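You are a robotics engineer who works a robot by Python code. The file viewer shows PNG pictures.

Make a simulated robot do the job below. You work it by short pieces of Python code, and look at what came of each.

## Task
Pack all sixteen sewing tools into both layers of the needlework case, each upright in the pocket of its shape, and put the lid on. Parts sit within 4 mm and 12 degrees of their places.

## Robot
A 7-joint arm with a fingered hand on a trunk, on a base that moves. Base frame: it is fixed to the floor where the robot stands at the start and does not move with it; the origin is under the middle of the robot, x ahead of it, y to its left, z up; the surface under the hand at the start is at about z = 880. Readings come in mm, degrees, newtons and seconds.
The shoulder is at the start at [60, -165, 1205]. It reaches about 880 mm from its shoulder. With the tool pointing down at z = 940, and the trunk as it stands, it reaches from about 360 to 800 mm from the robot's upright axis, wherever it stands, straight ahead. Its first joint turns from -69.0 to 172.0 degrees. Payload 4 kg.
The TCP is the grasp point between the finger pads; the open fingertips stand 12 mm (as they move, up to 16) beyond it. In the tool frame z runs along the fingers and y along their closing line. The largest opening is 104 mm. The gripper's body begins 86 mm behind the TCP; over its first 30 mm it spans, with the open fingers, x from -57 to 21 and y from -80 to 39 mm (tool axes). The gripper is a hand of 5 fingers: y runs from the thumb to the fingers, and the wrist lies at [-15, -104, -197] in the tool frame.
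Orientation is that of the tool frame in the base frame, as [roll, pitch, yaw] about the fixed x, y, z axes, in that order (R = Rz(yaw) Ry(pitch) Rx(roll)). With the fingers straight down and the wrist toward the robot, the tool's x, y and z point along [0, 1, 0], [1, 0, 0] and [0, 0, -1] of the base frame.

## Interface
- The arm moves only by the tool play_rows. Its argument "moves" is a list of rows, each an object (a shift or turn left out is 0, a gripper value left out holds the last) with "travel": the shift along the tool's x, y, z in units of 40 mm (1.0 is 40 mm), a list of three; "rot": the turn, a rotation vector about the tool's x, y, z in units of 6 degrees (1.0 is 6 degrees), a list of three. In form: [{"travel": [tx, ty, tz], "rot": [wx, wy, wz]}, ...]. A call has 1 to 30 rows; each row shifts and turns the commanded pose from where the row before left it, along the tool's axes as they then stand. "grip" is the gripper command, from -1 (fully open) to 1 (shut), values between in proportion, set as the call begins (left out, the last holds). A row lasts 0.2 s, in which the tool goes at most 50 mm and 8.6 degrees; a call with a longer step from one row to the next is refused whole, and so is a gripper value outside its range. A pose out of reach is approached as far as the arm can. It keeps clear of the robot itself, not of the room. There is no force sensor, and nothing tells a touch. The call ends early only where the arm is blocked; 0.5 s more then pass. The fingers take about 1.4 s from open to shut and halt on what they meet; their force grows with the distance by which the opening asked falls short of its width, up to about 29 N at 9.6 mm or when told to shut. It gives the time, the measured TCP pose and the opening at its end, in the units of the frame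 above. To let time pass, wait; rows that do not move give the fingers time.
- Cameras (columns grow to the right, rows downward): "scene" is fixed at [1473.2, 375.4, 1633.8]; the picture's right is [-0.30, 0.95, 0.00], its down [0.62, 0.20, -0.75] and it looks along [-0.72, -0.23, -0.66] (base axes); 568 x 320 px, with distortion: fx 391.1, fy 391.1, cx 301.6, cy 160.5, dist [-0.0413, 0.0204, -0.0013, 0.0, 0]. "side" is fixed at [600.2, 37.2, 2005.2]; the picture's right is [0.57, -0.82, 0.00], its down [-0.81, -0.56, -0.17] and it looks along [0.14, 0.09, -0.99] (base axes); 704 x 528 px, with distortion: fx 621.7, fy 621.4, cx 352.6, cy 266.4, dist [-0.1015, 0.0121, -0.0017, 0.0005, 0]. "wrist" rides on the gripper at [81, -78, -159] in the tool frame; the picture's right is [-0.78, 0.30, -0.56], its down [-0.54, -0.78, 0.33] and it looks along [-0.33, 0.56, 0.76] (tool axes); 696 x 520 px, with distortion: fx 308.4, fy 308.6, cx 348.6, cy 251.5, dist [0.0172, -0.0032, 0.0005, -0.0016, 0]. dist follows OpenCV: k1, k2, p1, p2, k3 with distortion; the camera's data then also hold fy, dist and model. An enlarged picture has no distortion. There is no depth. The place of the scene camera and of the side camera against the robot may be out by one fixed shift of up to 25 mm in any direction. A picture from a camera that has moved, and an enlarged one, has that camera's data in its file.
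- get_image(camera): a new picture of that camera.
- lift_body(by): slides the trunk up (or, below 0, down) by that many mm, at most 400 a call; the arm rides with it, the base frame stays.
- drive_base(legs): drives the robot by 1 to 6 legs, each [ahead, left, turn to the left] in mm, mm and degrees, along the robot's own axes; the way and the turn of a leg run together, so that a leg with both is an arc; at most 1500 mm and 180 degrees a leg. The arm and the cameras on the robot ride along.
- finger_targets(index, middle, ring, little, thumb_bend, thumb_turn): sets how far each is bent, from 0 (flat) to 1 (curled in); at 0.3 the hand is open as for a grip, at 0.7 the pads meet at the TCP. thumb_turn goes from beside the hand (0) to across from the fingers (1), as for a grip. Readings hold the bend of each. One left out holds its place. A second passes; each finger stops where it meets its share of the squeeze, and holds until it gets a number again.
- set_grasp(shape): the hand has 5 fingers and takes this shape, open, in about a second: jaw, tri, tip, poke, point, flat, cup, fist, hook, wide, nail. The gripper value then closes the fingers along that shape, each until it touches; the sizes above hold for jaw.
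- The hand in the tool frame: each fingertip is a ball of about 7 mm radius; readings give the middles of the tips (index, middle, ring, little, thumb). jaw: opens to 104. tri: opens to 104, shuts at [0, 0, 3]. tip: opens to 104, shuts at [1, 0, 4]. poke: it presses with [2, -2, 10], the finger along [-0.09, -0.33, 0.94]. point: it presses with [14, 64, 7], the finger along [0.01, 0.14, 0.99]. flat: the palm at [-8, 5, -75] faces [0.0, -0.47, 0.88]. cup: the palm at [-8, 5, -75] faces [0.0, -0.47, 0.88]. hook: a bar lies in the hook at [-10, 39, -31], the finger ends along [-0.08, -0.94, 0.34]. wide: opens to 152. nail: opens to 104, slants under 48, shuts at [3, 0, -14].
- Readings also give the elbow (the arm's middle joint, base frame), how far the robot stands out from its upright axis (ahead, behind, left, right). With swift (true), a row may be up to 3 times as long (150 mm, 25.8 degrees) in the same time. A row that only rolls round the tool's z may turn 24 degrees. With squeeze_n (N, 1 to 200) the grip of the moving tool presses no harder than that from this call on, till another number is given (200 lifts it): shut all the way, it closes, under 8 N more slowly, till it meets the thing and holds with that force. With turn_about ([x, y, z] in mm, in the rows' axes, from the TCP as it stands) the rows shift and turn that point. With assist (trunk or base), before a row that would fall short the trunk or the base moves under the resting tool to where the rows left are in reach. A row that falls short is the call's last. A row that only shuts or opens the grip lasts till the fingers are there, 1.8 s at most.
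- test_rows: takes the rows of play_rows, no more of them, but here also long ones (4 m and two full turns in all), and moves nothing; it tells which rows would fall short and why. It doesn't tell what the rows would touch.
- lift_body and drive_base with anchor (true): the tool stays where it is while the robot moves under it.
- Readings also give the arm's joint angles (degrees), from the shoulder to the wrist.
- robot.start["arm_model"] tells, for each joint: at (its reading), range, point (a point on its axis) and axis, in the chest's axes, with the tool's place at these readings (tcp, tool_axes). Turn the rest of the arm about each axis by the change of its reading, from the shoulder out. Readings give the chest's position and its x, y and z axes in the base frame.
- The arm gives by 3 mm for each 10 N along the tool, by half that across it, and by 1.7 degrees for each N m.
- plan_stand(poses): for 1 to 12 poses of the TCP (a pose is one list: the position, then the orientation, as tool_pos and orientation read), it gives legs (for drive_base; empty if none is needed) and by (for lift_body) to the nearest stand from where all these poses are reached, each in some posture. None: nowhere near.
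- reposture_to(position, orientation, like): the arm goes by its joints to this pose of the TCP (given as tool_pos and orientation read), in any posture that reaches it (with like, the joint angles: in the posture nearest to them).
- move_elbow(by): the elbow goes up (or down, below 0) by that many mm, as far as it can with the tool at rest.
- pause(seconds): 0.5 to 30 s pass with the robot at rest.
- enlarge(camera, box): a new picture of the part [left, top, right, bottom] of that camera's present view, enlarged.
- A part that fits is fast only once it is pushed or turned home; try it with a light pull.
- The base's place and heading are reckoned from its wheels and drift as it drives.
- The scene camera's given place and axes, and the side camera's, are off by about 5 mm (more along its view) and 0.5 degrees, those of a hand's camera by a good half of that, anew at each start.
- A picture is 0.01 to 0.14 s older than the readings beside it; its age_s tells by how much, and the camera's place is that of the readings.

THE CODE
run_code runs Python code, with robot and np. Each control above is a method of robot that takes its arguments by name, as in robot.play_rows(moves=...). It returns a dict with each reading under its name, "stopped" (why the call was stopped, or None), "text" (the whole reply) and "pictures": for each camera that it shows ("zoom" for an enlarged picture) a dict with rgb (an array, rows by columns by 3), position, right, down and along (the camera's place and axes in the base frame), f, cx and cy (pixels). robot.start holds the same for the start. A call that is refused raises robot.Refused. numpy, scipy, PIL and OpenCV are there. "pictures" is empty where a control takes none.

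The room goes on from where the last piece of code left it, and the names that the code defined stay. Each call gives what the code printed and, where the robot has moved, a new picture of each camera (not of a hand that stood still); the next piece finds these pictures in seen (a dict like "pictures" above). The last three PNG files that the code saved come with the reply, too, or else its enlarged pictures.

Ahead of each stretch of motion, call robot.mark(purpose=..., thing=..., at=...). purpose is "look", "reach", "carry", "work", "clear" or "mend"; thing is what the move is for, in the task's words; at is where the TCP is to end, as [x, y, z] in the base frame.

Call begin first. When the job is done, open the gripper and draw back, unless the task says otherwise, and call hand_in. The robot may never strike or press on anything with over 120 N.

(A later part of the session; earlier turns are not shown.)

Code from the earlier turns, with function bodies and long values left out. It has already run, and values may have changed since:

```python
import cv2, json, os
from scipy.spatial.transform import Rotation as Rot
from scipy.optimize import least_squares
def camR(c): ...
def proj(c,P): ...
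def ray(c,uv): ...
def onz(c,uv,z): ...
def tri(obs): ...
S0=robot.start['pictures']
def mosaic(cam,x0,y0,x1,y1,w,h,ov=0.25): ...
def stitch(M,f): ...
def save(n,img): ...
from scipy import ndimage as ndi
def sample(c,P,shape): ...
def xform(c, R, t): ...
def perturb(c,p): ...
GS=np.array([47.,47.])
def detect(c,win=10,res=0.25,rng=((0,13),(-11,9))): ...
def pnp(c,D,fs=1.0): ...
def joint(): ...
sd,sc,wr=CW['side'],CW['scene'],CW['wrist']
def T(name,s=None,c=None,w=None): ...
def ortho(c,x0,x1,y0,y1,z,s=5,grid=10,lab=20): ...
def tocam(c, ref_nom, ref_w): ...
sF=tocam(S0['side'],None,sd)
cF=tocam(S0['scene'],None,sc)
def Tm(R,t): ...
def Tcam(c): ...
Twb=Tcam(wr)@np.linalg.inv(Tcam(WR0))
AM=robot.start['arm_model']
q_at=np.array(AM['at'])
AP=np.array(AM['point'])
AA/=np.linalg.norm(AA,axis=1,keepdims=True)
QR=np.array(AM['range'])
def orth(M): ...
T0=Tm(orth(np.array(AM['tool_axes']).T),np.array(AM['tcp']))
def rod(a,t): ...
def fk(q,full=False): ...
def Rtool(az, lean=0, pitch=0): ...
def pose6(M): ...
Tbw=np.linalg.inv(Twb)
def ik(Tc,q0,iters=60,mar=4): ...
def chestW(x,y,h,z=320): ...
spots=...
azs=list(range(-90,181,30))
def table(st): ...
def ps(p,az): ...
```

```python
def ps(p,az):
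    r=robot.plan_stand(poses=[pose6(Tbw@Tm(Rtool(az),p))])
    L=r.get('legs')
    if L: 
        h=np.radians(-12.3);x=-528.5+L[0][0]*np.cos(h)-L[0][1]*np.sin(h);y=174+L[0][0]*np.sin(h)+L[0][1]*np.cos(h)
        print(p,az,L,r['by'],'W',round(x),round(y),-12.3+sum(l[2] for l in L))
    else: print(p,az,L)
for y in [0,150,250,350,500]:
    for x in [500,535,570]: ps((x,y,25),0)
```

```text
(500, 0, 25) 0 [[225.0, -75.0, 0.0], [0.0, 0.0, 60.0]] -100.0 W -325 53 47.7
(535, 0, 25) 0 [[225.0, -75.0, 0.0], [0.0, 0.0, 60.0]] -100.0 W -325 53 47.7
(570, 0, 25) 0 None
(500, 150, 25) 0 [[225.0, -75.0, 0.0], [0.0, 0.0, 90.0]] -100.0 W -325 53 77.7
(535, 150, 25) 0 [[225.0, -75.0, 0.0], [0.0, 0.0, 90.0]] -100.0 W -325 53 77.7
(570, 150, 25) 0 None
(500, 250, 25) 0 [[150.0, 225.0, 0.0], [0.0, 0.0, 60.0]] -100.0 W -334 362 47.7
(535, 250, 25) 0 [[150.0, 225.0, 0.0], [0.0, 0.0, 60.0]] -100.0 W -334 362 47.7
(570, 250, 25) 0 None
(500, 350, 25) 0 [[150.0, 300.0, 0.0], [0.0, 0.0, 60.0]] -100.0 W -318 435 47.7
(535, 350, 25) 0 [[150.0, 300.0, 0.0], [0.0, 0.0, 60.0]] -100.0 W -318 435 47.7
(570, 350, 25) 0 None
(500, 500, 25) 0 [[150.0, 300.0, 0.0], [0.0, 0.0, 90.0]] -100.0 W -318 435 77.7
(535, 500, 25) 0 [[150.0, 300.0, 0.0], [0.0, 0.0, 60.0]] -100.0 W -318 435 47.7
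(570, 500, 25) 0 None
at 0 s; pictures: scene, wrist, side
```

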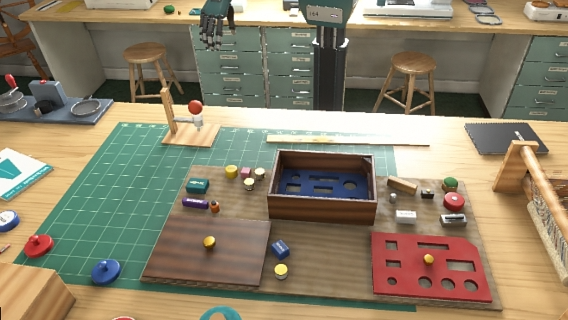

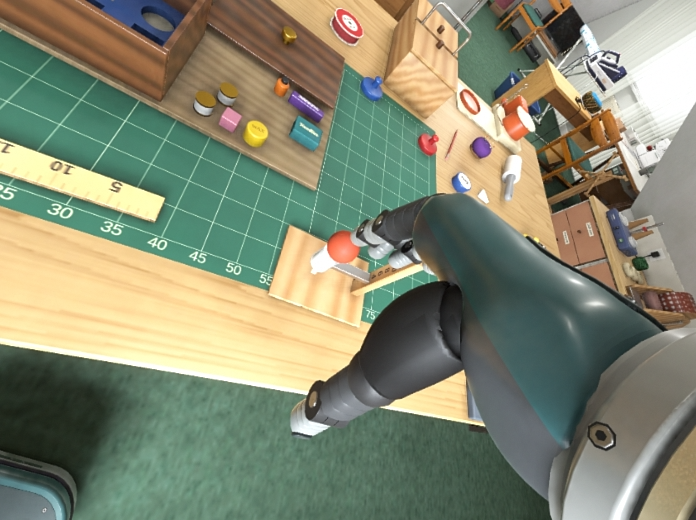

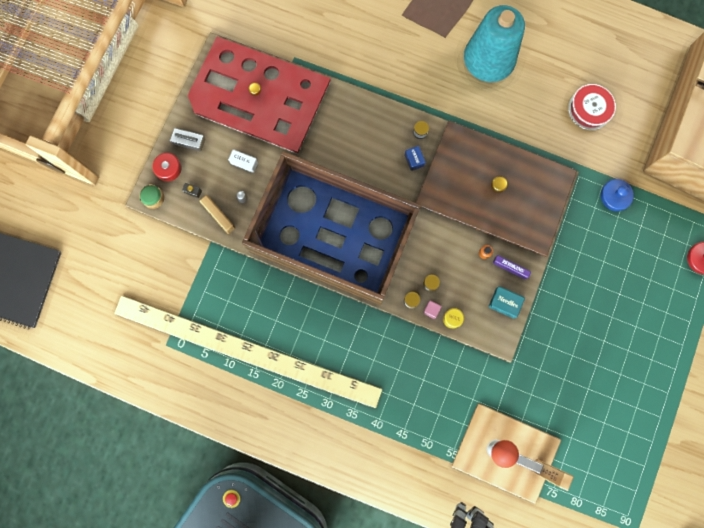

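```python
rng=np.random.default_rng(0)
seeds=[q_at]+[np.array(s,float) for s in [(-15,100,27,80,92,-50,62),(30,80,0,70,60,-50,30),(60,60,-20,70,90,-40,60),(-40,110,60,80,40,-60,0),(20,110,0,60,130,-30,120),(20,100,20,60,0,-70,-30)]]
def ikb(Tc,Cw):
    best=(None,1e9)
    for s in seeds:
        q,e=ik(Tc,s,60)
        if e<1:
            el=(Cw@np.r_[fk(q,True)[1][3],1])
            if el[2]<170: continue
        if e<best[1]:best=(q,e)
        if e<1:break
    return best
def table(st):
    Cw=chestW(*st);Ci=np.linalg.inv(Cw);print('stand',st,azs)
    for n,p in spots.items():
        row=[ikb(Ci@Tm(Rtool(a),p),Cw)[1] for a in azs]
        print('%-8s'%n,' '.join('%4s'%('ok' if e<1 else int(e)) for e in row))
azs=list(range(-60,151,30))
for st in [(-335,200,65,260),(-335,300,50,260),(-335,100,55,260)]: table(st)
```

```text
stand (-335, 200, 65, 260) [-60, -30, 0, 30, 60, 90, 120, 150]
needles    ok   15 1000000000   ok   ok   ok   54   39
wax        ok   ok   ok   ok   ok   ok   ok   75
hooks      ok   ok   ok   ok   ok    2   32   51
spoolA     ok   ok   ok   ok    1   37   69   88
lid        ok   ok   ok   ok   10   44   69   79
tray       ok   ok   ok   ok   ok    4   62   89
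tape       ok   ok   ok   ok   ok   ok   ok   ok
cush       ok   ok   ok   ok   ok   ok   ok   ok
silver     ok   ok   ok   ok   ok   ok   ok    6
cNR        ok   ok   ok   ok   ok   ok  224   13
cFR        ok   ok   ok   ok   ok   ok   ok   ok
cFL        ok   ok   ok   ok   ok   ok   ok   ok
cNL        ok   ok   ok   ok   ok   ok   ok   ok
stand (-335, 300, 50, 260) [-60, -30, 0, 30, 60, 90, 120, 150]
needles    ok   ok   ok   ok   ok    3   19   27
wax        ok   ok   ok   ok   ok   ok   34   ok
hooks      ok   ok   ok   ok   ok   20   55   70
spoolA     ok   ok   ok   ok   18   56   90  138
lid        ok   ok   ok   ok   35   69   93  101
tray       ok   ok   ok   ok   ok    4   72   96
tape       ok   ok   ok   ok   ok   ok   ok   ok
cush       ok   ok   ok   ok   ok   ok   ok   ok
silver     ok   ok   ok   ok   ok   ok   ok   ok
cNR        ok   ok   ok   ok   ok   ok   ok   ok
cFR        ok   ok   ok   ok   ok   ok   ok   ok
cFL        ok   ok   ok   ok   ok   ok   ok   ok
cNL        ok   ok   ok   ok   ok   ok   ok   ok
stand (-335, 100, 55, 260) [-60, -30, 0, 30, 60, 90, 120, 150]
needles    ok   ok   ok   ok   ok   ok   ok   ok
wax        ok   ok   ok   ok   ok   ok  207   ok
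hooks      ok   ok   ok   ok   ok   ok   25   59
spoolA     ok   ok   ok   ok   ok   31   77   99
lid        ok   ok   ok   ok   ok   14   47   80
tray      110   19   ok   ok    3   81  115  141
tape       11   ok   ok   ok   ok   ok   ok   91
cush       ok   ok   ok   23   ok   ok   37   ok
silver    120   ok   ok   ok   ok   ok   21  111
cNR        ok   ok   ok   ok   ok   ok   ok   ok
cFR        ok   ok   ok   ok   ok   ok   ok   ok
cFL        ok   ok   ok   ok   ok   ok   ok   ok
cNL        ok   ok   ok   ok   ok   ok   ok   ok
at 0 s; pictures: none, as the robot has not moved
```

```python
pb=(Tbw@np.array([339,403,25,1]))[:3]
robot.mark(purpose='reach',thing='chalk',at=[float(v) for v in pb])
r=robot.set_grasp(shape='tip');print(r['text'])
r=robot.drive_base(legs=[[212,-19,67]]);print(r['text'])
last=r
```

```text
t: 0.9
tool_pos: [473.7, -195.9, 1139.1]
orientation: [-179.8, -0.1, 90.0]
gripper_width: 103.2
shape: tip
bend: [0.31, 0.9, 0.92, 0.92, 0.3, 0.97]
fingertips: [[0.0, 58.2, 2.9], [-8.3, -4.0, -41.8], [-24.9, -7.9, -49.9], [-35.6, -8.7, -55.4], [0.0, -59.6, 2.0]]
joint angles: [-16.0, 130.7, 27.3, 125.6, 92.1, -50.6, 62.4]
elbow: [139.4, -417.5, 1421.3]
trunk travel left (down, up): [-700.0, 210.0]
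robot x, y, heading: [-5.4, 3.2, -0.2]
stands out: [541.0, 240.0, 240.0, 501.0]
chest position: [2.3, -2.9, 1205.4]
chest axes: [[1.0, 0.0, -0.0016], [0.0, 1.0, 0.0029], [0.0016, -0.0029, 1.0]]
t: 4.3
tool_pos: [560.6, 433.8, 1137.8]
orientation: [180.0, -0.1, 154.2]
gripper_width: 104.1
shape: tip
bend: [0.3, 0.93, 0.95, 0.96, 0.3, 0.97]
fingertips: [[-0.6, 58.0, 2.1], [-9.3, -3.5, -46.6], [-24.7, -6.5, -55.1], [-36.1, -8.3, -61.6], [0.3, -60.3, 2.1]]
joint angles: [-15.9, 130.6, 27.2, 125.7, 92.1, -50.6, 62.3]
elbow: [612.2, 36.2, 1419.2]
trunk travel left (down, up): [-700.0, 210.0]
robot x, y, heading: [181.4, 95.1, 64.4]
stands out: [540.0, 240.0, 240.0, 502.0]
chest position: [182.7, 92.4, 1204.8]
chest axes: [[0.4357, 0.9001, -0.0011], [-0.9001, 0.4357, 0.0031], [0.0033, -0.0003, 1.0]]
at 4 s; pictures: scene, wrist, side
```

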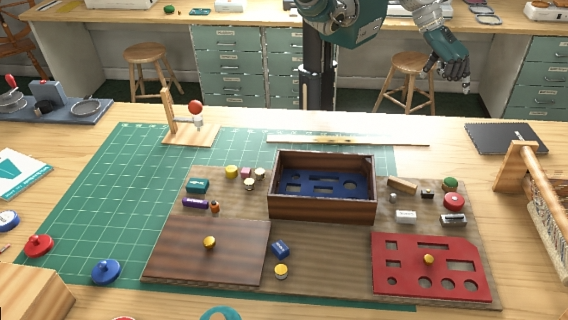

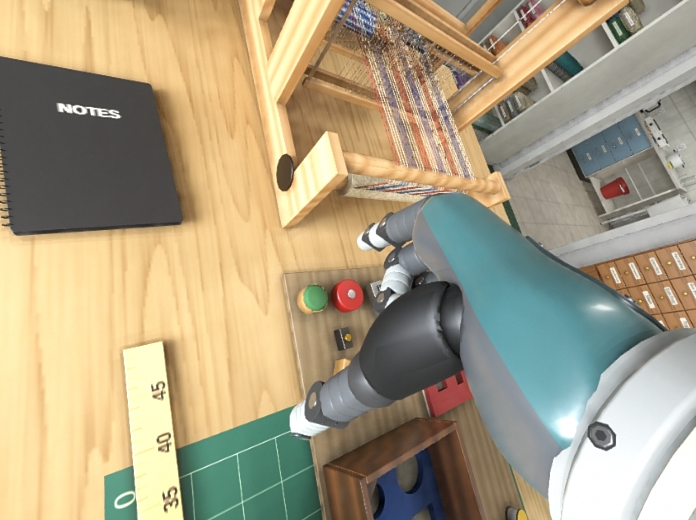

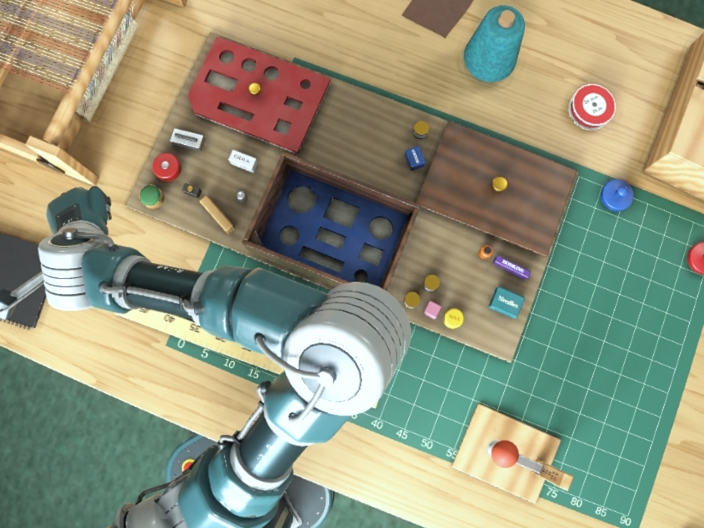

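```python
SZ={'side':(704,528),'scene':(568,320),'wrist':(696,520)}
F0={'side':621.7,'scene':391.1,'wrist':308.4}
def grab(cam,box,zoom=6):
    W,H=SZ[cam]; w=int(np.ceil(W/zoom));h=int(np.ceil(H/zoom))
    x0,y0,x1,y1=[int(round(v)) for v in box]
    if x1-x0<w: x0=(x0+x1-w)//2; x1=x0+w
    if y1-y0<h: y0=(y0+y1-h)//2; y1=y0+h
    x0=min(max(x0,0),W-w);y0=min(max(y0,0),H-h);x1=max(min(x1,W),x0+w);y1=max(min(y1,H),y0+h)
    c=stitch(mosaic(cam,x0,y0,x1,y1,w,h,0.12),F0[cam]*zoom)
    if cam=='side': c=tocam(c,None,sd)
    if cam=='scene': c=tocam(c,None,sc)
    return c
hs=grab('side',[0,170,150,330]);hc=grab('scene',[395,0,490,110]);hw=grab('wrist',[0,0,696,520],3)
save('a.png',hs['rgb']);save('b.png',cv2.resize(hc['rgb'],None,fx=1.5,fy=1.5,interpolation=cv2.INTER_CUBIC));save('c.png',hw['rgb'][480:,700:1700])
print(hw['rgb'].shape)
```

```text
(1543, 2072, 3)
at 4 s; pictures: a.png, b.png, c.png
```

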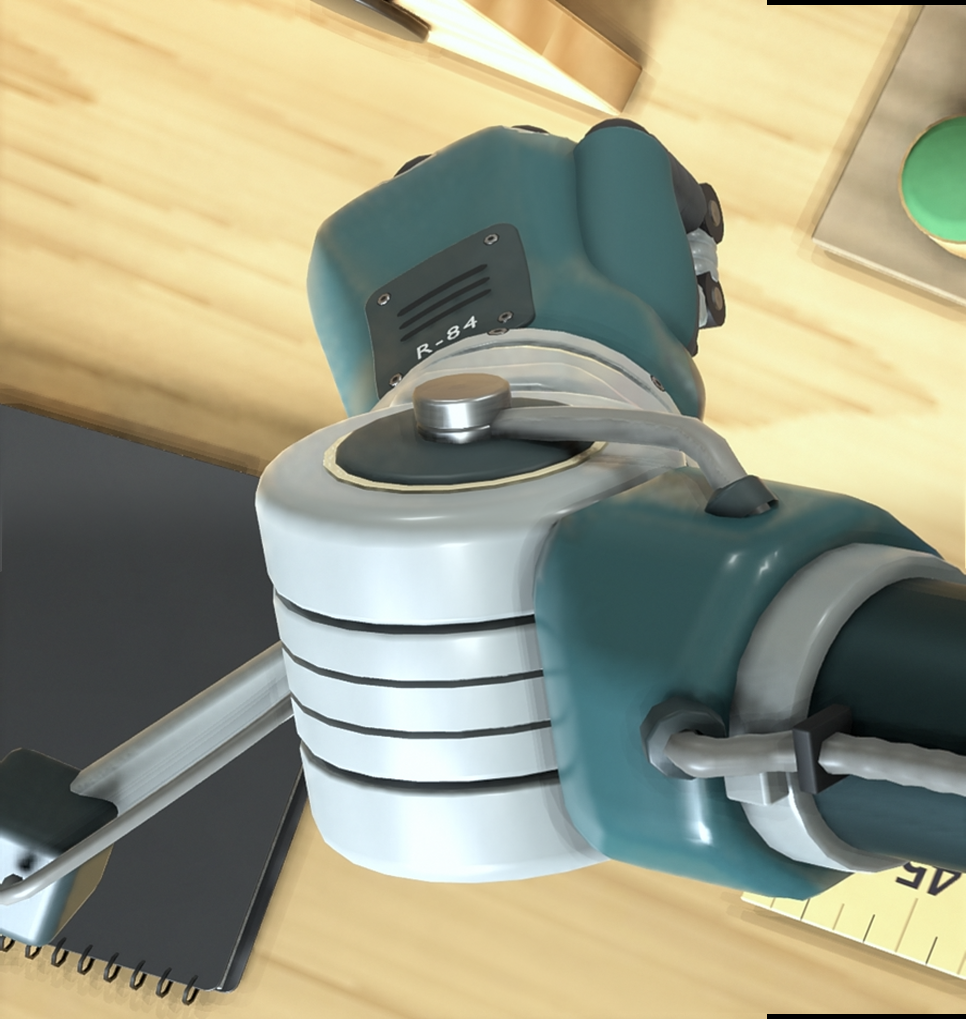

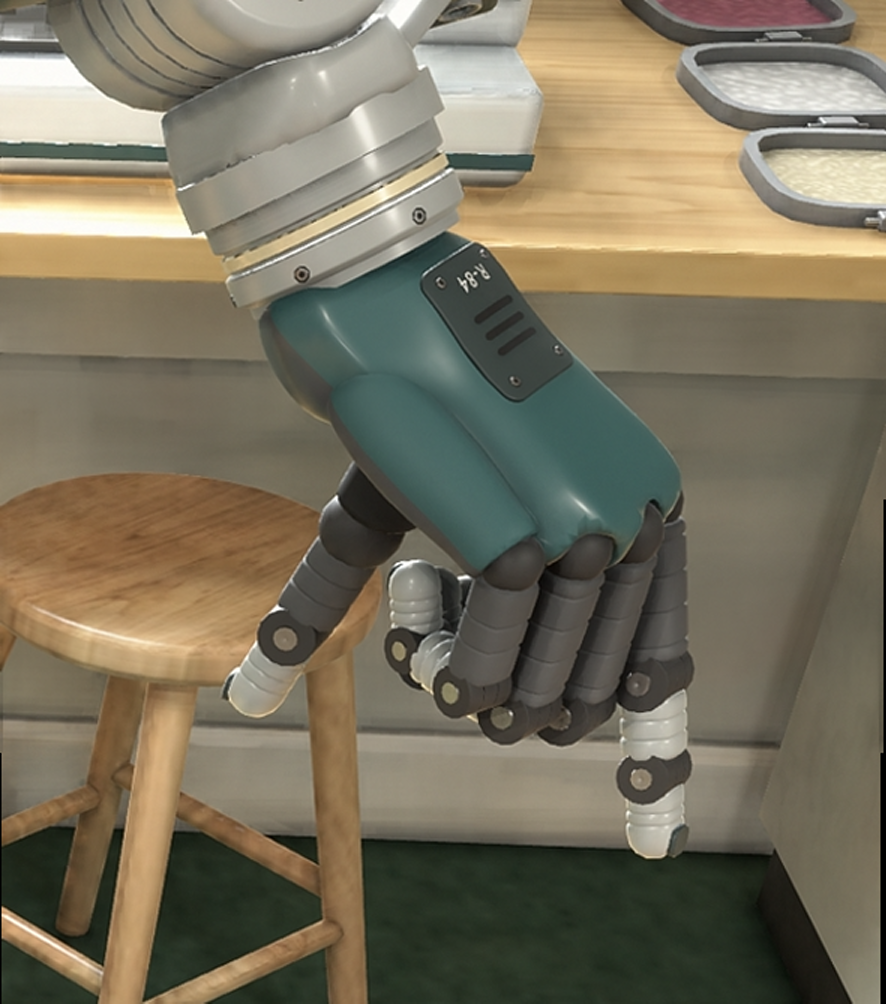

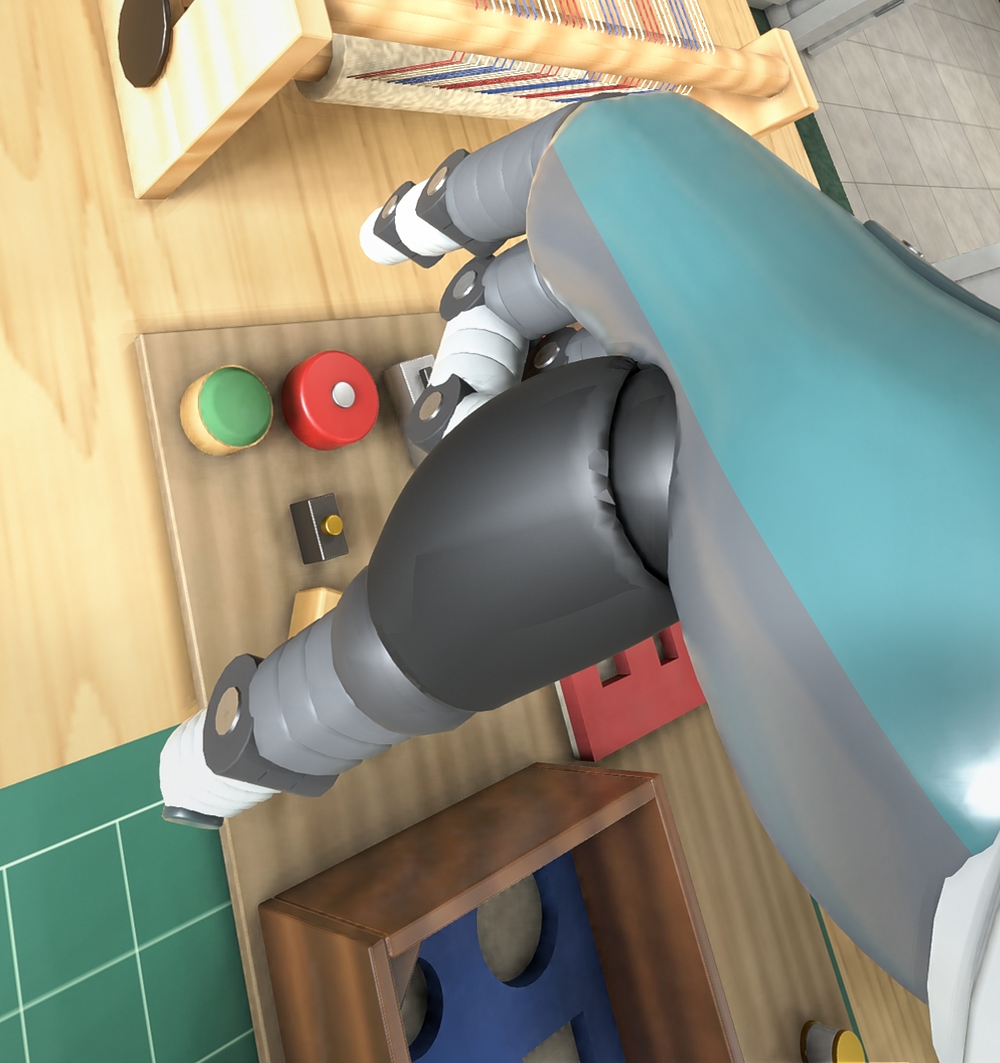

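```python
from scipy.spatial import ConvexHull
def Rz(a): return Rot.from_euler('z',a,degrees=True).as_matrix()
def app(M,P): return np.asarray(P,float)@M[:3,:3].T+M[:3,3]
def seg(a,b,step=3,trim=2):
    a=np.array(a,float);b=np.array(b,float);L=np.linalg.norm(b-a);t=(b-a)/L
    s=np.linspace(trim,L-trim,max(int((L-2*trim)/step)+1,2));return a+s[:,None]*t,np.tile(t,(len(s),1))
def poly(pts,z,step=3,trim=2):
    o=[seg((*pts[i],z),(*pts[(i+1)%len(pts)],z),step,trim) for i in range(len(pts))]
    return np.vstack([a for a,b in o]),np.vstack([b for a,b in o])
def rect(cx,cy,lx,ly,z,step=3,trim=2): return poly([(cx-lx/2,cy-ly/2),(cx+lx/2,cy-ly/2),(cx+lx/2,cy+ly/2),(cx-lx/2,cy+ly/2)],z,step,trim)
def circ(cx,cy,d,z,step=3):
    a=np.linspace(0,2*np.pi,int(np.pi*d/step),endpoint=False)
    return np.c_[cx+d/2*np.cos(a),cy+d/2*np.sin(a),z+0*a],np.c_[-np.sin(a),np.cos(a),0*a]
def outline(p,z,step=3): return circ(p[0],p[1],p[2],z,step) if len(p)==3 else rect(*p,z,step)
def profiles(c,uv,n,rg,tan=2):
    s=np.arange(-rg-4,rg+4.01,0.5);t=np.c_[-n[:,1],n[:,0]];acc=0
    for kk in np.linspace(-tan,tan,5):
        xy=(uv[:,None,:]+n[:,None,:]*s[None,:,None]+t[:,None,:]*kk).astype(np.float32)
        acc=acc+cv2.remap(c['rgb'],xy[...,0],xy[...,1],cv2.INTER_LINEAR).astype(np.float32)
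    return s,acc/5
def findedge(c,uv,n,rg,thr=3.0,ridge=False,sig=2.0):
    s,pr=profiles(c,uv,n,rg)
    if ridge:
        g=ndi.gaussian_filter1d(pr[...,0],3,axis=1); g=(g-np.median(g,axis=1,keepdims=True))/5
    else:
        g=np.linalg.norm(ndi.gaussian_filter1d(np.sqrt(pr+10)*22,sig,axis=1,order=1),axis=2)*2
    w=np.exp(-0.5*(s/(0.8*rg))**2)*(np.abs(s)<=rg)
    loc=np.zeros_like(g,bool);loc[:,1:-1]=(g[:,1:-1]>=g[:,:-2])&(g[:,1:-1]>=g[:,2:])
    sc_=g*w*loc;kk=np.clip(np.argmax(sc_,1),1,len(s)-2);i=np.arange(len(uv))
    a,b,d=g[i,kk-1],g[i,kk],g[i,kk+1];off=np.clip(0.5*(a-d)/np.minimum(a-2*b+d,-1e-6),-1,1)
    H,W=c['rgb'].shape[:2]
    ok=(sc_[i,kk]>0)&(b>thr)&(uv[:,0]>rg+4)&(uv[:,0]<W-rg-4)&(uv[:,1]>rg+4)&(uv[:,1]<H-rg-4)&(pr.max(2).min(1)>1)
    return s[kk]+0.5*off,ok,b
def pn(c,P,Tn):
    uv=proj(c,P);t=proj(c,P+Tn*0.1)-uv;t/=np.linalg.norm(t,axis=1,keepdims=True)+1e-12
    return uv,np.c_[t[:,1],-t[:,0]]
def hitbox(c,P,M,lo,hi,eps=0.6):
    Mi=np.linalg.inv(M);o=app(Mi,[c['position']])[0];p=app(Mi,P);d=o-p;L=np.linalg.norm(d,axis=1);d=d/L[:,None]+1e-12
    t0=(np.array(lo)-p)/d;t1=(np.array(hi)-p)/d
    tn=np.minimum(t0,t1).max(1);tf=np.maximum(t0,t1).min(1)
    return (np.minimum(tf,L)-np.maximum(tn,0)>eps)
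CASE=Tm(Rz(-0.35),[274.75,198.5,0]); TRAY=Tm(Rz(-0.35),[472.5,435.5,8])
def casewalls(c,P,m=0):
    h=np.zeros(len(P),bool)
    for lo,hi in [((-87.5,-127.5,8),(-80,127.5,90)),((80,-127.5,8),(87.5,127.5,90)),((-87.5,-127.5,8),(87.5,-120,90)),((-87.5,120,8),(87.5,127.5,90)),((-80,114,8),(80,120,48)),((-80,-120,8),(80,-114,48))]:
        h|=hitbox(c,P,CASE,np.array(lo)-m,np.array(hi)+m)
    return h
def loc(M,x,y): return tuple(app(np.linalg.inv(M),[[x,y,0]])[0,:2])
PL={'tape':(*loc(CASE,311.5,274.3),52),'needles':(*loc(CASE,315.1,198.2),42,54),'cushion':(*loc(CASE,314.6,122.3),43),'wax':(*loc(CASE,241.6,268.7),36),
    'chalk':(*loc(CASE,265.1,198.5),24,50),'hooks':(*loc(CASE,263.6,120.5),30,38),'wood':(*loc(CASE,223.1,198.8),20,80),'bottle':(*loc(CASE,220.5,122.8),24)}
PU={'sp1':(*loc(TRAY,520.2,518.4),29),'sp2':(*loc(TRAY,520,471.4),29),'sp3':(*loc(TRAY,519.7,424.4),29),'thimble':(*loc(TRAY,522.3,355.3),20),
    'silver':(*loc(TRAY,471.1,507.6),28,60),'black':(*loc(TRAY,478.2,361.5),18,32),'bodkins':(*loc(TRAY,423.8,455.9),16,70),'pink':(*loc(TRAY,428.2,361.8),26,26)}
def fitpocket(M,p,z,cams,free_z=True):
    x=np.array([0,0,0,0,0,0.])
    def mk(x):
        q=(p[0]+x[0],p[1]+x[1],p[2]+x[3])+((p[3]+x[4],) if len(p)==4 else ())
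        P0,T_=outline(p,z,1.5)
        sc_=np.array([q[2]/p[2],q[-1]/p[-1],1]);c0=np.array([p[0],p[1],z])
        P=((P0-c0)*sc_)@Rz(x[5]).T+c0+x[:3]
        return app(M,P),T_@M[:3,:3].T
    for rg in (5,3):
        P,T_=mk(x);obs=[]
        for c in cams:
            uv,n=pn(c,P,T_);d,ok,g=findedge(c,uv,n,rg);ok&=~casewalls(c,P,1);obs.append((c,ok,(uv+n*d[:,None])[ok],n[ok]))
        def f(x):
            P,_=mk(x);return np.concatenate([((proj(c,P[ok])-t)*n).sum(1) for c,ok,t,n in obs if ok.any()]+[x*np.array([.01,.01,.3,.01,.01,.01 if len(p)==4 else 10])])
        r=least_squares(f,x,loss='cauchy',f_scale=0.5);x=r.x
    return x,np.median(np.abs(r.fun)),[o[1].sum() for o in obs]
np.set_printoptions(precision=2)
for n,p in PL.items(): print(n,np.array(p),*fitpocket(CASE,p,25.3,[sd,sc]))
for n,p in PU.items(): print(n,np.array(p),*fitpocket(TRAY,p,13.3,[sd,sc]))
```

```text
tape [36.29 76.02 52.  ] [ 0.12 -0.07  0.07  0.11 -0.    0.  ] 0.07645363407219524 [np.int64(94), np.int64(23)]
needles [40.35 -0.05 42.   54.  ] [ 0.   -0.    0.    0.26  0.28 -0.01] 0.045712655045245555 [np.int64(118), np.int64(0)]
cushion [ 40.31 -75.96  43.  ] [ 0.02 -0.05 -0.    0.09  0.   -0.  ] 0.08350124903612552 [np.int64(90), np.int64(0)]
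wax [-33.58  70.    36.  ] [-0.01 -0.    0.04  0.16  0.   -0.  ] 0.09583222228573142 [np.int64(75), np.int64(75)]
chalk [-9.65 -0.06 24.   50.  ] [ 0.    0.03  0.01  0.34  0.26 -0.02] 0.06841690119925925 [np.int64(90), np.int64(90)]
hooks [-10.67 -78.07  30.    38.  ] [-0.01  0.09  0.05  0.31  0.35 -0.02] 0.05122208820401648 [np.int64(82), np.int64(82)]
wood [-51.65  -0.02  20.    80.  ] [-0.06  0.04 -0.1   0.33  0.31 -0.06] 0.04289685732491673 [np.int64(124), np.int64(124)]
bottle [-53.79 -76.03  24.  ] [ 0.01  0.02 -0.08  0.19  0.    0.  ] 0.0625804706841322 [np.int64(50), np.int64(50)]
sp1 [47.19 83.19 29.  ] [-0.32 -0.45  0.92  0.16 -0.    0.  ] 0.09973542695435111 [np.int64(60), np.int64(60)]
sp2 [47.28 36.19 29.  ] [-0.44 -0.42  0.93  0.17 -0.    0.  ] 0.10738304458339135 [np.int64(60), np.int64(60)]
sp3 [ 47.27 -10.81  29.  ] [-0.45 -0.4   0.96  0.18  0.    0.  ] 0.123870077490327 [np.int64(60), np.int64(60)]
thimble [ 50.29 -79.89  20.  ] [-0.47 -0.3   1.04  0.18 -0.    0.  ] 0.07604916151359904 [np.int64(41), np.int64(41)]
silver [-1.84 72.09 28.   60.  ] [-0.33 -0.31  0.86  0.36  0.26 -0.05] 0.09015905027458437 [np.int64(110), np.int64(110)]
black [  6.15 -73.96  18.    32.  ] [-0.34 -0.28  1.    0.28  0.23 -0.03] 0.05443823329901816 [np.int64(58), np.int64(58)]
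bodkins [-48.82  20.1   16.    70.  ] [-0.39 -0.33  0.93  0.28  0.24 -0.02] 0.07808993660726679 [np.int64(108), np.int64(108)]
pink [-43.85 -73.97  26.    26.  ] [-0.39 -0.25  1.    0.32  0.24 -0.1 ] 0.05368972102749404 [np.int64(60), np.int64(60)]
at 4 s; pictures: none, as the robot has not moved
```

```python
CASE=Tm(Rz(-0.36),[275.1,198.48,0]); TRAY=Tm(Rz(-0.38),[472.35,435.2,8.2])
PL={n:(round(p[0]-0.35),round(p[1]))+p[2:] for n,p in PL.items()};PU={n:(round(p[0]-0.2),round(p[1]))+p[2:] for n,p in PU.items()}
print(PL,PU)
ZB=8.2
def rbox(lx,ly,h,r,z0=0):
    d=[]
    for el in np.linspace(0,90,5):
        for az in np.linspace(0,90,5): d.append([np.cos(np.radians(el))*np.cos(np.radians(az)),np.cos(np.radians(el))*np.sin(np.radians(az)),np.sin(np.radians(el))])
    d=np.array(d)*r+[lx/2-r,ly/2-r,h/2-r]
    return np.vstack([d*[a,b,c_] for a in(1,-1) for b in(1,-1) for c_ in (1,-1)])+[0,0,z0+h/2]
def lathe(prof,n=72):
    a=np.linspace(0,2*np.pi,n,endpoint=False)
    return np.vstack([np.c_[r*np.cos(a),r*np.sin(a),z+0*a] for r,z in prof])
def rcyl(d,h,r,z0=0,rb=None):
    rb=r if rb is None else rb;e=np.radians(np.linspace(0,90,5))
    return lathe([(d/2-rb+rb*np.cos(a),z0+rb-rb*np.sin(a)) for a in e]+[(d/2-r+r*np.cos(a),z0+h-r+r*np.sin(a)) for a in e])
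# name: kind, dims, pose
IT={'needles':['b',[40,52,22,2.5],(272.8,-134,-2.5)],'bodkins':['b',[14,68,22,3],(336.3,-121.5,-5.5)],'pink':['b',[24,24,22,2],(212.3,-15.8,-6)],
'chalk':['b',[22,48,24,2],(339.3,403,0)],'wood':['b',[18,78,24,3],(228.5,405,-27)],'hooks':['b',[28,36,24,2],(460.7,111.5,-47)],'silver':['b',[26,58,18,1],(340.5,518,7)],'black':['b',[16,30,18,1],(253.7,469.3,1.5)],
'wax':['c',[34,24,3],(211.5,-55.7,0)],'tape':['c',[50,22,3],(277.2,531,0)],'cushion':['c',[41,20,1],(215,534,0)],'bottle':['c',[22,22,4],(344.5,-68.7,0)],'thimble':['c',[18,22,4],(276.7,378,0)],
'spA':['c',[27,22,.3],(517.5,120.9,0)],'spB':['c',[27,22,.3],(255.8,2.6,0)],'spC':['c',[27,22,.3],(214.3,23.7,0)]}
def verts(n,d=None):
    kind=IT[n][0];d=IT[n][1] if d is None else d
    return rbox(*d) if kind=='b' else rcyl(*d)
def silh(c,V,step=4):
    uv=proj(c,V);h=ConvexHull(uv).vertices;Q=uv[h];Q2=np.roll(Q,-1,0);L=np.linalg.norm(Q2-Q,axis=1);cs=np.r_[0,np.cumsum(L)]
    s=np.arange(0,cs[-1],step);i=np.searchsorted(cs,s,side='right')-1;t=(s-cs[i])/L[i]
    d=(Q2-Q)[i]/L[i][:,None];n=np.c_[d[:,1],-d[:,0]]
    return Q[i]+(Q2-Q)[i]*t[:,None],n,h[i],np.roll(h,-1)[i],t
def silobs(c,V,rg,vis=None,step=4,thr=3):
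    uv,n,i0,i1,t=silh(c,V,step);d,ok,g=findedge(c,uv,n,rg,thr)
    if vis is not None: ok&=vis(c,V[i0]*(1-t[:,None])+V[i1]*t[:,None],uv,n)
    return c,(uv+n*d[:,None])[ok],n[ok],i0[ok],i1[ok],t[ok]
def silres(o,V):
    c,tg,n,i0,i1,t=o
    if len(t)==0: return np.zeros(0)
    return ((proj(c,V[i0]*(1-t[:,None])+V[i1]*t[:,None])-tg)*n).sum(1)
def P3(x,y,a,z=ZB): return Tm(Rz(a),[x,y,z])
for n,(kind,d,p) in IT.items():
    x=np.r_[p,d].astype(float);x0=x.copy()
    mk=lambda x:app(P3(*x[:3]),verts(n,x[3:]))
    for rg in (8,5,3):
        obs=[silobs(c,mk(x),rg) for c in (sd,sc,wr)]
        w=np.r_[.01,.01,.01 if kind=='b' else 100,[.3]*len(d)]
        r=least_squares(lambda x:np.concatenate([silres(o,mk(x)) for o in obs]+[(x-x0)*w]),x,loss='cauchy',f_scale=.5);x=r.x
    print('%-8s'%n,x,np.median(np.abs(r.fun)).round(2)); IT[n].append(x)
```

```text
{'tape': (36, 76, 52), 'needles': (40, 0, 42, 54), 'cushion': (40, -76, 43), 'wax': (-34, 70, 36), 'chalk': (-10, 0, 24, 50), 'hooks': (-11, -78, 30, 38), 'wood': (-52, 0, 20, 80), 'bottle': (-54, -76, 24)} {'sp1': (47, 83, 29), 'sp2': (47, 36, 29), 'sp3': (47, -11, 29), 'thimble': (50, -80, 20), 'silver': (-2, 72, 28, 60), 'black': (6, -74, 18, 32), 'bodkins': (-49, 20, 16, 70), 'pink': (-44, -74, 26, 26)}
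needles  [ 272.99 -134.54   -2.41   40.13   52.21   22.19    3.53] 0.1
bodkins  [ 336.12 -121.8    -5.36   14.16   68.28   21.86    3.89] 0.15
pink     [212.   -15.88  -5.85  24.26  23.81  21.62   2.9 ] 0.2
chalk    [339.42 402.99  -0.28  22.2   48.09  24.44   2.73] 0.08
wood     [228.97 405.72 -26.4   18.13  78.37  27.01   4.72] 0.08
hooks    [460.97 111.72 -47.74  27.86  35.64  24.57   3.12] 0.18
silver   [340.3  517.66   6.7   25.19  57.16  19.09   0.22] 0.19
black    [253.4  469.47   1.6   15.63  29.99  18.51   0.85] 0.13
wax      [211.38 -56.07   0.    33.77  23.48   1.72] 0.22
tape     [277.38 531.22   0.    49.69  21.61   2.22] 0.22
cushion  [215.31 533.58  -0.    40.94  21.4    1.54] 0.3
bottle   [344.94 -68.96   0.    21.7   21.91   1.31] 0.28
thimble  [276.69 377.4    0.    18.31  22.08   3.16] 0.78
spA      [517.49 120.87  -0.    26.82  22.56   0.3 ] 0.14
spB      [256.03   2.23   0.    28.    22.69   0.94] 0.43
spC      [214.57  23.43  -0.    26.17  22.51  -0.18] 0.42
at 4 s; pictures: none, as the robot has not moved
```

```python
DIM={'needles':[40,52,22,3.2],'bodkins':[14,68,22,3.5],'pink':[24,24,22,2.8],'chalk':[22,48,24.2,2.6],'wood':[18,78,26.5,4.2],'hooks':[28,36,24.3,3.2],'silver':[25.6,57.6,19,.6],'black':[16,30,18.5,1],
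'wax':[34,23.7,2],'tape':[50,21.8,2.4],'cushion':[41,21,1.2],'bottle':[22,22,1.8],'thimble':[18,22,3],'spA':[27,22.4,.3],'spB':[27,22.4,.3],'spC':[27,22.4,.3]}
POSE={}
for n in IT:
    IT[n][1]=DIM[n]; POSE[n]=P3(*IT[n][3][:3])
POSE['spB']=P3(255.8,2.5,0);POSE['spC']=P3(214.3,23.7,0);POSE['thimble']=P3(276.7,377.8,0)
VV={n:verts(n) for n in IT}
TOPH={n:(d[2] if IT[n][0]=='b' else d[1]) for n,d in DIM.items()}
TOPH.update(silver=24,black=25,tape=24.5,cushion=27,bottle=30)
def half(n):
    d=DIM[n];return (d[0]/2,d[1]/2) if IT[n][0]=='b' else (d[0]/2,d[0]/2)
LID=Tm(Rz(-0.36),[466.3,-47.5,ZB])
def Ttool(r): return Tm(Rot.from_euler('xyz',r['orientation'],degrees=True).as_matrix(),r['tool_pos'])
Ttc=np.linalg.inv(Ttool(robot.start))@Tcam(S0['wrist']);print(Ttc)
def withT(c,M):
    d=dict(c);d['position']=M[:3,3].copy();d['right'],d['down'],d['along']=M[:3,:3].T;return d
def capsules(r):
    ft=np.array(r['fingertips'],float);ix,th=ft[0],ft[4]
    C=[(ix,np.array([3,45+0.2*(ix[1]-7),-45]),12),(np.array([3,45+0.2*(ix[1]-7),-45]),np.array([5,28,-88]),13),
       (th,np.array([0,-45+0.3*(th[1]+8),-55]),14),(np.array([0,-45+0.3*(th[1]+8),-55]),np.array([0,-45,-100]),21),
       (np.array([5,28,-88]),np.array([0,-45,-140]),22),(np.array([0,-45,-100]),np.array([-10,-70,-160]),35),(np.array([-20,20,-88]),np.array([-20,-45,-140]),30)]
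    for f in ft[1:4]:
        k_=f+[0,30,20];C+=[(f,k_,16),(k_,np.array([f[0]-3,28,-88]),14),(f,f+[0,5,18],12)]
    return C
def hitcaps(c,P,C,Tw,m=0):
    o=np.array(c['position']);d=P-o;L=np.linalg.norm(d,axis=1);d=d/L[:,None];h=np.zeros(len(P),bool)
    for a,b,r_ in C:
        for t in np.linspace(0,1,max(2,int(np.linalg.norm(b-a)/4))):
            q=app(Tw,[a+(b-a)*t])[0]-o;s=np.clip(d@q,0,L);h|=np.linalg.norm(d*s[:,None]-q,axis=1)<r_+m
    return h
def occl(c,P,skip=(),Tw=None,r=None,m=1.0,hm=2):
    h=casewalls(c,P,0)
    for n,M in POSE.items():
        if n in skip: continue
        a,b=half(n);h|=hitbox(c,P,M,(-a-m,-b-m,0),(a+m,b+m,TOPH[n]+m))
    if 'tray' not in skip: h|=hitbox(c,P,TRAY,(-79,-119,0),(79,119,13.5))|hitbox(c,P,TRAY,(-13,-13,14),(13,13,34))
    if 'lid' not in skip: h|=hitbox(c,P,LID,(-88,-128,5),(88,128,13))
    h|=hitbox(c,P,CASE,(-80,-120,8),(80,120,24.8))|hitbox(c,P,CASE,(-80,105,8),(-65,120,84))
    if Tw is not None: h|=hitcaps(c,P,capsules(r),Tw,hm)
    return h
TRAYOUT=[(79.15,119.15),(79.15,-119.15),(-79.15,-119.15),(-79.15,92.7),(-52.7,119.15)]
def staticedges(skip=()):
    E=[]
    for n,p in PL.items():
        P,T_=outline(p[:2]+tuple(v+0.2 for v in p[2:]),25.3,2.5);E.append((app(CASE,P),T_@CASE[:3,:3].T,0))
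    if 'tray' not in skip:
        for n,p in PU.items():
            P,T_=outline(p[:2]+tuple(v+0.2 for v in p[2:]),14.05,2.5);E.append((app(TRAY,P),T_@TRAY[:3,:3].T,0))
        P,T_=poly(TRAYOUT,14.05,5);E.append((app(TRAY,P),T_@TRAY[:3,:3].T,0))
    G=[]
    for i in range(0,13):G.append(seg((i*GS[0],-11*47,0),(i*GS[0],8*47,0),47/4,47/8))
    for j in range(-11,9):G.append(seg((0,j*47,0),(12*GS[0],j*47,0),GS[0]/4,GS[0]/8))
    P=np.vstack([a for a,b in G]);T_=np.vstack([b for a,b in G])
    keep=~((P[:,0]>172)&(P[:,1]>-190))&~((P[:,0]<95)&(P[:,1]>0))&~((P[:,0]<105)&(P[:,1]<-120)&(P[:,1]>-320))&~((P[:,0]>480)&(P[:,1]<-220))&(P[:,1]>-380)
    E.append((P[keep],T_[keep],1))
    return np.vstack([e[0] for e in E]),np.vstack([e[1] for e in E]),np.concatenate([np.full(len(e[0]),e[2]) for e in E])
def infront(c,P):
    q=(P-np.array(c['position']))@camR(c).T;return (q[:,2]>30)&(np.abs(q[:,0]/q[:,2])<1.25)&(np.abs(q[:,1]/q[:,2])<0.95)
def localize(c,r,skip=(),rgs=(14,7,3),prior=(0.5,3),show=False):
    P,T_,kind=staticedges(skip);c0=c;p=np.zeros(6)
    for rg in rgs:
        c=perturb(c0,p);Tw=Tcam(c)@np.linalg.inv(Ttc)
        v=infront(c,P);v[v]=~occl(c,P[v],(),Tw,r);Pv=P[v];uv,n=pn(c,Pv,T_[v])
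        d,ok,g=findedge(c,uv,n,rg,2.0);d2,ok2,_=findedge(c,uv,n,rg,2.0,ridge=True);kv=kind[v]==1;d[kv]=d2[kv];ok[kv]=ok2[kv]
        tg=(uv+n*d[:,None])[ok];nn=n[ok];PP=Pv[ok]
        for nme,M in POSE.items():
            if nme in skip or nme in ('cushion','thimble','bottle','spA','spB','spC','silver','black'): continue
            V=app(M,VV[nme])
            if not infront(c,V).all(): continue
            _,t2,n2,i0,i1,t=silobs(c,V,rg,lambda c,Q,uv,n:~occl(c,Q,(nme,),Tw,r),step=8)
            tg=np.r_[tg,t2];nn=np.r_[nn,n2];PP=np.r_[PP,V[i0]*(1-t[:,None])+V[i1]*t[:,None]]
        w=np.r_[[1/np.radians(prior[0])]*3,[1/prior[1]]*3]*0.5
        f=lambda p:np.r_[((proj(perturb(c0,p),PP)-tg)*nn).sum(1),p*w]
        res=least_squares(f,p,loss='cauchy',f_scale=max(rg/5,.5),x_scale=[1e-3]*3+[.3]*3);p=res.x
    c=perturb(c0,p);e=np.abs(res.fun[:-6]);inl=e<1
    J=res.jac;cov=np.linalg.inv(J.T@J)*0.5**2
    info='n=%d inl=%.2f med=%.2fpx dp=%s dr=%s sd=%s'%(len(e),inl.mean(),np.median(e),p[3:].round(2),np.degrees(p[:3]).round(2),np.sqrt(np.diag(cov))[3:].round(2))
    c['dbg']=(proj(c,PP),inl)
    return c,info
def drawdbg(c,im=None):
    im=c['rgb'].copy() if im is None else im
    for (u,v),o in zip(*c['dbg']): cv2.circle(im,(int(round(u)),int(round(v))),2,(0,255,0) if o else (255,0,255),-1)
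    return im
hwW=xform(hw,Twb[:3,:3],Twb[:3,3])
for nme,Pw in [('board nl',(184.9,577.9,8)),('case nl',(189,326.6,90)),('tape',(277.2,531,32)),('case fl',(363,325.3,90))]: print(nme,proj(hwW,Pw)-[700,480])
```

```text
[[  -0.78   -0.53   -0.34   82.18]
 [   0.29   -0.78    0.56  -79.15]
 [  -0.56    0.33    0.76 -158.28]
 [   0.      0.      0.      1.  ]]
board nl [[114.   301.87]]
case nl [[341.96 892.44]]
tape [[315.34 360.08]]
case fl [[630.31 725.21]]
at 4 s; pictures: none, as the robot has not moved
```

```python
Pw=np.array([(184.9,577.9,8.2),(188.4,326.5,90),(277.3,531.1,32.4),(363.4,325.4,90),(253.5,469.4,33),(188.4,326.5,8.2)]);uvm=np.array([(143,334),(371,944),(343,394),(659,774),(333,524),(259,905)])+[700,480]
res=least_squares(lambda p:np.r_[(proj(perturb(hwW,p),Pw)-uvm).ravel(),p[:2]*300],np.zeros(6));print(res.x,res.fun)
c1,info=localize(perturb(hwW,res.x),last,prior=(1,5));print(info)
Tw=Tcam(c1)@np.linalg.inv(Ttc);Twb1=Tw@np.linalg.inv(Ttool(last))
print(pose6(Twb1),pose6(Twb),pose6(Tw))
save('a.png',drawdbg(c1)[700:,300:1700])
Ti=np.linalg.inv(Tw)
def tool3(name,w,c=None,s=None):
    o=[]
    if w is not None:o.append((c1,np.array(w)+[700,480]))
    if c is not None:o.append((hc,np.array(c)/1.5))
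    if s is not None:o.append((hs,s))
    X,e=tri(o);print(name,app(Ti,[X])[0].round(1),e.round(1))
tool3('index tip',(382,240),(654,830));tool3('index dip',(402,222),(655,778));tool3('index pip',(458,205),(658,680));tool3('thumb tip',(203,780),(256,688));tool3('thumb ip',(265,728),(294,632));tool3('thumb mcp',(405,660),(362,525))
tool3('little pip',None,(450,694),(715,207));tool3('little dip',None,(400,650),(716,298));tool3('little mcp',None,(512,565),(620,150));tool3('screw',None,(515,381),(506,317));tool3('screw',None,(557,350),(491,239))
for nme,pp in zip(['index','thumb'],[last['fingertips'][0],last['fingertips'][4]]): print(nme,proj(c1,app(Tw,[pp]))-[700,480],proj(hc,app(Tw,[pp]))*1.5)
```

```text
[ 0.01 -0.    0.02 -8.49 11.98 -3.82] [ 0.72  0.44 -0.13  1.84  0.41  0.47  0.08 -2.5   1.73  0.2  -2.39 -0.87  1.58 -0.29]
n=86 inl=0.98 med=0.19px dp=[ 1.38 -2.11  0.11] dr=[0.13 0.16 0.24] sd=[1.52 0.65 1.03]
[-526.7926739696001, 169.6573883600376, -885.6417439165116, 0.3299660770499725, -0.04926125453499587, -10.517533408766237] [-523.6940979972678, 169.6692351739121, -885.5827968994037, 0.17770748936720132, -0.37031593598223306, -12.1205491707362] [101.4115292227899, 487.5687059690349, 255.1191921378083, 179.68148350478603, -0.199258329307398, 143.6834402534903]
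index tip [ 3.1 53.8  0.7] [1.2 1.2]
index dip [  6.3  49.8 -12.5] [0.5 0.5]
index pip [  8.7  41.7 -37.2] [1.6 1.6]
thumb tip [  3.  -64.5  -1.7] [1.5 1.5]
thumb ip [  5.2 -57.1 -20.6] [0.8 0.8]
thumb mcp [  8.1 -47.  -54.9] [2. 2.]
little pip [-50.6  11.2 -47.6] [0.1 0.1]
little dip [-41.2  -8.  -49.8] [0.1 0.1]
little mcp [-46.2  17.  -83.6] [0. 0.]
screw [ -12.5  -10.3 -110.7] [5. 5.]
screw [ -20.5    0.4 -124. ] [5.7 5.7]
index [[395.18 232.56]] [[657.31 846.74]]
thumb [[215.28 747.09]] [[256.9  706.96]]
at 4 s; pictures: a.png
```

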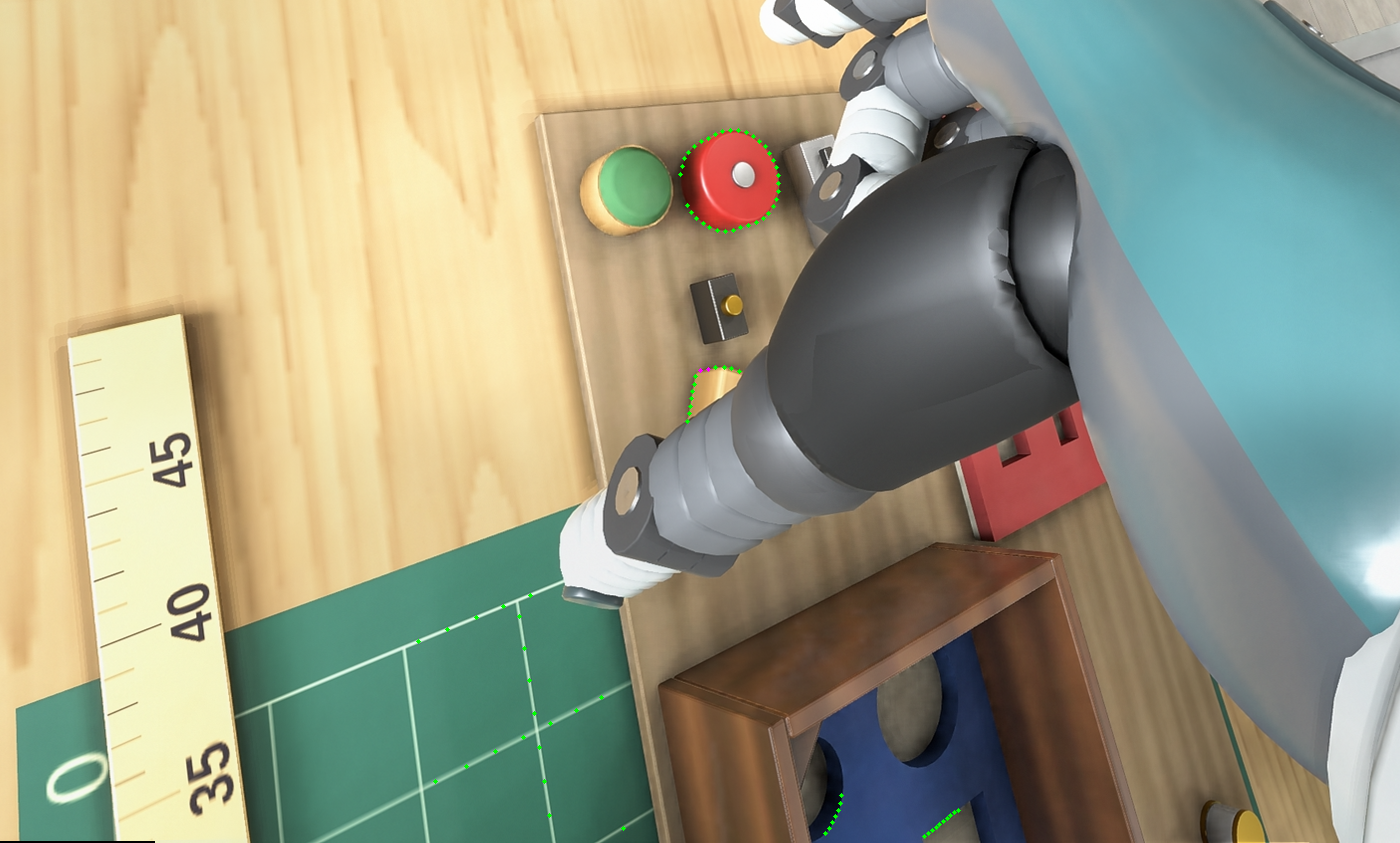

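```python
from scipy.spatial.transform import Slerp
Ttc0=Ttc.copy(); Ttc=Ttc0.copy(); Ttc[:3,3]-=[3.2,-4.2,-2.6]
Twb=Tcam(c1)@np.linalg.inv(Ttc)@np.linalg.inv(Ttool(last))
LOG=[(Ttool(last),Tcam(c1))]
def cur(r=None): return Twb@Ttool(last if r is None else r)
def TW(x,y,z,az,lean=0,pitch=0): return Tm(Rtool(az,lean,pitch),[x,y,z])
def up(M,dz): M=M.copy();M[2,3]+=dz;return M
def path(T0,wps,v=38,w=7.0,blend=30,acc=14,vend=None):
    Ts=[T0]+list(wps);P=[t[:3,3] for t in Ts];sl=Slerp(range(len(Ts)),Rot.from_matrix([t[:3,:3] for t in Ts]))
    L=[max(np.linalg.norm(P[i+1]-P[i]),1e-6) for i in range(len(P)-1)]
    lin=lambda u:(lambda i:P[i]+(P[i+1]-P[i])*(u-i))(min(int(u),len(P)-2))
    U=np.linspace(0,len(P)-1,200*(len(P)-1)+1);X=np.array([lin(u) for u in U])
    bl=blend if hasattr(blend,'__len__') else [blend]*(len(P)-2)
    for i in range(1,len(P)-1):
        a=min(bl[i-1]/L[i-1],0.5 if i>1 else 0.9);b=min(bl[i-1]/L[i],0.5 if i<len(P)-2 else 0.9)
        if a<=0: continue
        m=(U>i-a)&(U<i+b);t=np.where(U[m]<i,0.5*(U[m]-(i-a))/a,0.5+0.5*(U[m]-i)/b)[:,None]
        X[m]=(1-t)**2*lin(i-a)+2*t*(1-t)*P[i]+t**2*lin(i+b)
    Rr=sl(U);ds=np.maximum(np.linalg.norm(np.diff(X,axis=0),axis=1),np.degrees((Rr[:-1].inv()*Rr[1:]).magnitude())*v/w)+1e-9
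    s=np.r_[0,np.cumsum(ds)];S=s[-1];ae=acc if vend is None else vend
    vm=np.minimum(v,np.minimum(np.sqrt(2*acc*(s[:-1]+ds/2)),np.sqrt(2*ae*(S-s[:-1]-ds/2))))
    t=np.r_[0,np.cumsum(ds/vm)];n=max(1,int(np.ceil(t[-1])))
    uu=np.interp(np.linspace(0,t[-1],n+1)[1:],t,U)
    return [Tm(sl(min(u,U[-1])).as_matrix(),[np.interp(u,U,X[:,k]) for k in range(3)]) for u in uu]
def torows(T0,Ts):
    rows=[]
    for T1 in Ts:
        D=np.linalg.inv(T0)@T1
        rows.append({'travel':[float(a) for a in D[:3,3]/40],'rot':[float(a) for a in np.degrees(Rot.from_matrix(D[:3,:3]).as_rotvec())/6]});T0=T1
    return rows
def desc(M):
    R=M[:3,:3];az=np.degrees(np.arctan2(R[1,1],R[0,1]));B=Rtool(az).T@R
    return 'xyz=%s az=%.2f lean=%.2f pitch=%.2f'%(M[:3,3].round(2),az,-np.degrees(np.arctan2(B[0,2],B[0,0])),-np.degrees(np.arcsin(B[2,1])))
def G(wd): return float(np.clip(1-wd/52.,-1,1))
print(desc(cur()),desc(TW(0,0,0,30,20,0)),desc(TW(0,0,0,30,0,10)))
Ts=path(cur(),[TW(339.4,403,130,-0.3),TW(339.4,403,70,-0.3)]);rows=torows(cur(),Ts)
print(len(rows));print(robot.test_rows(moves=rows)['text'])
```

```text
xyz=[ 96.34 486.06 257.71] az=53.68 lean=-0.20 pitch=0.32 xyz=[0. 0. 0.] az=30.00 lean=20.00 pitch=-0.00 xyz=[0. 0. 0.] az=30.00 lean=0.00 pitch=10.00
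12
every row is in reach
fingertips at the last pose, as now bent (base frame): [[870.0, 405.0, 950.0], [811.0, 386.0, 999.0], [811.0, 370.0, 1007.0], [812.0, 359.0, 1014.0], [754.0, 385.0, 950.0]]
at 4 s; pictures: scene, wrist, side
```

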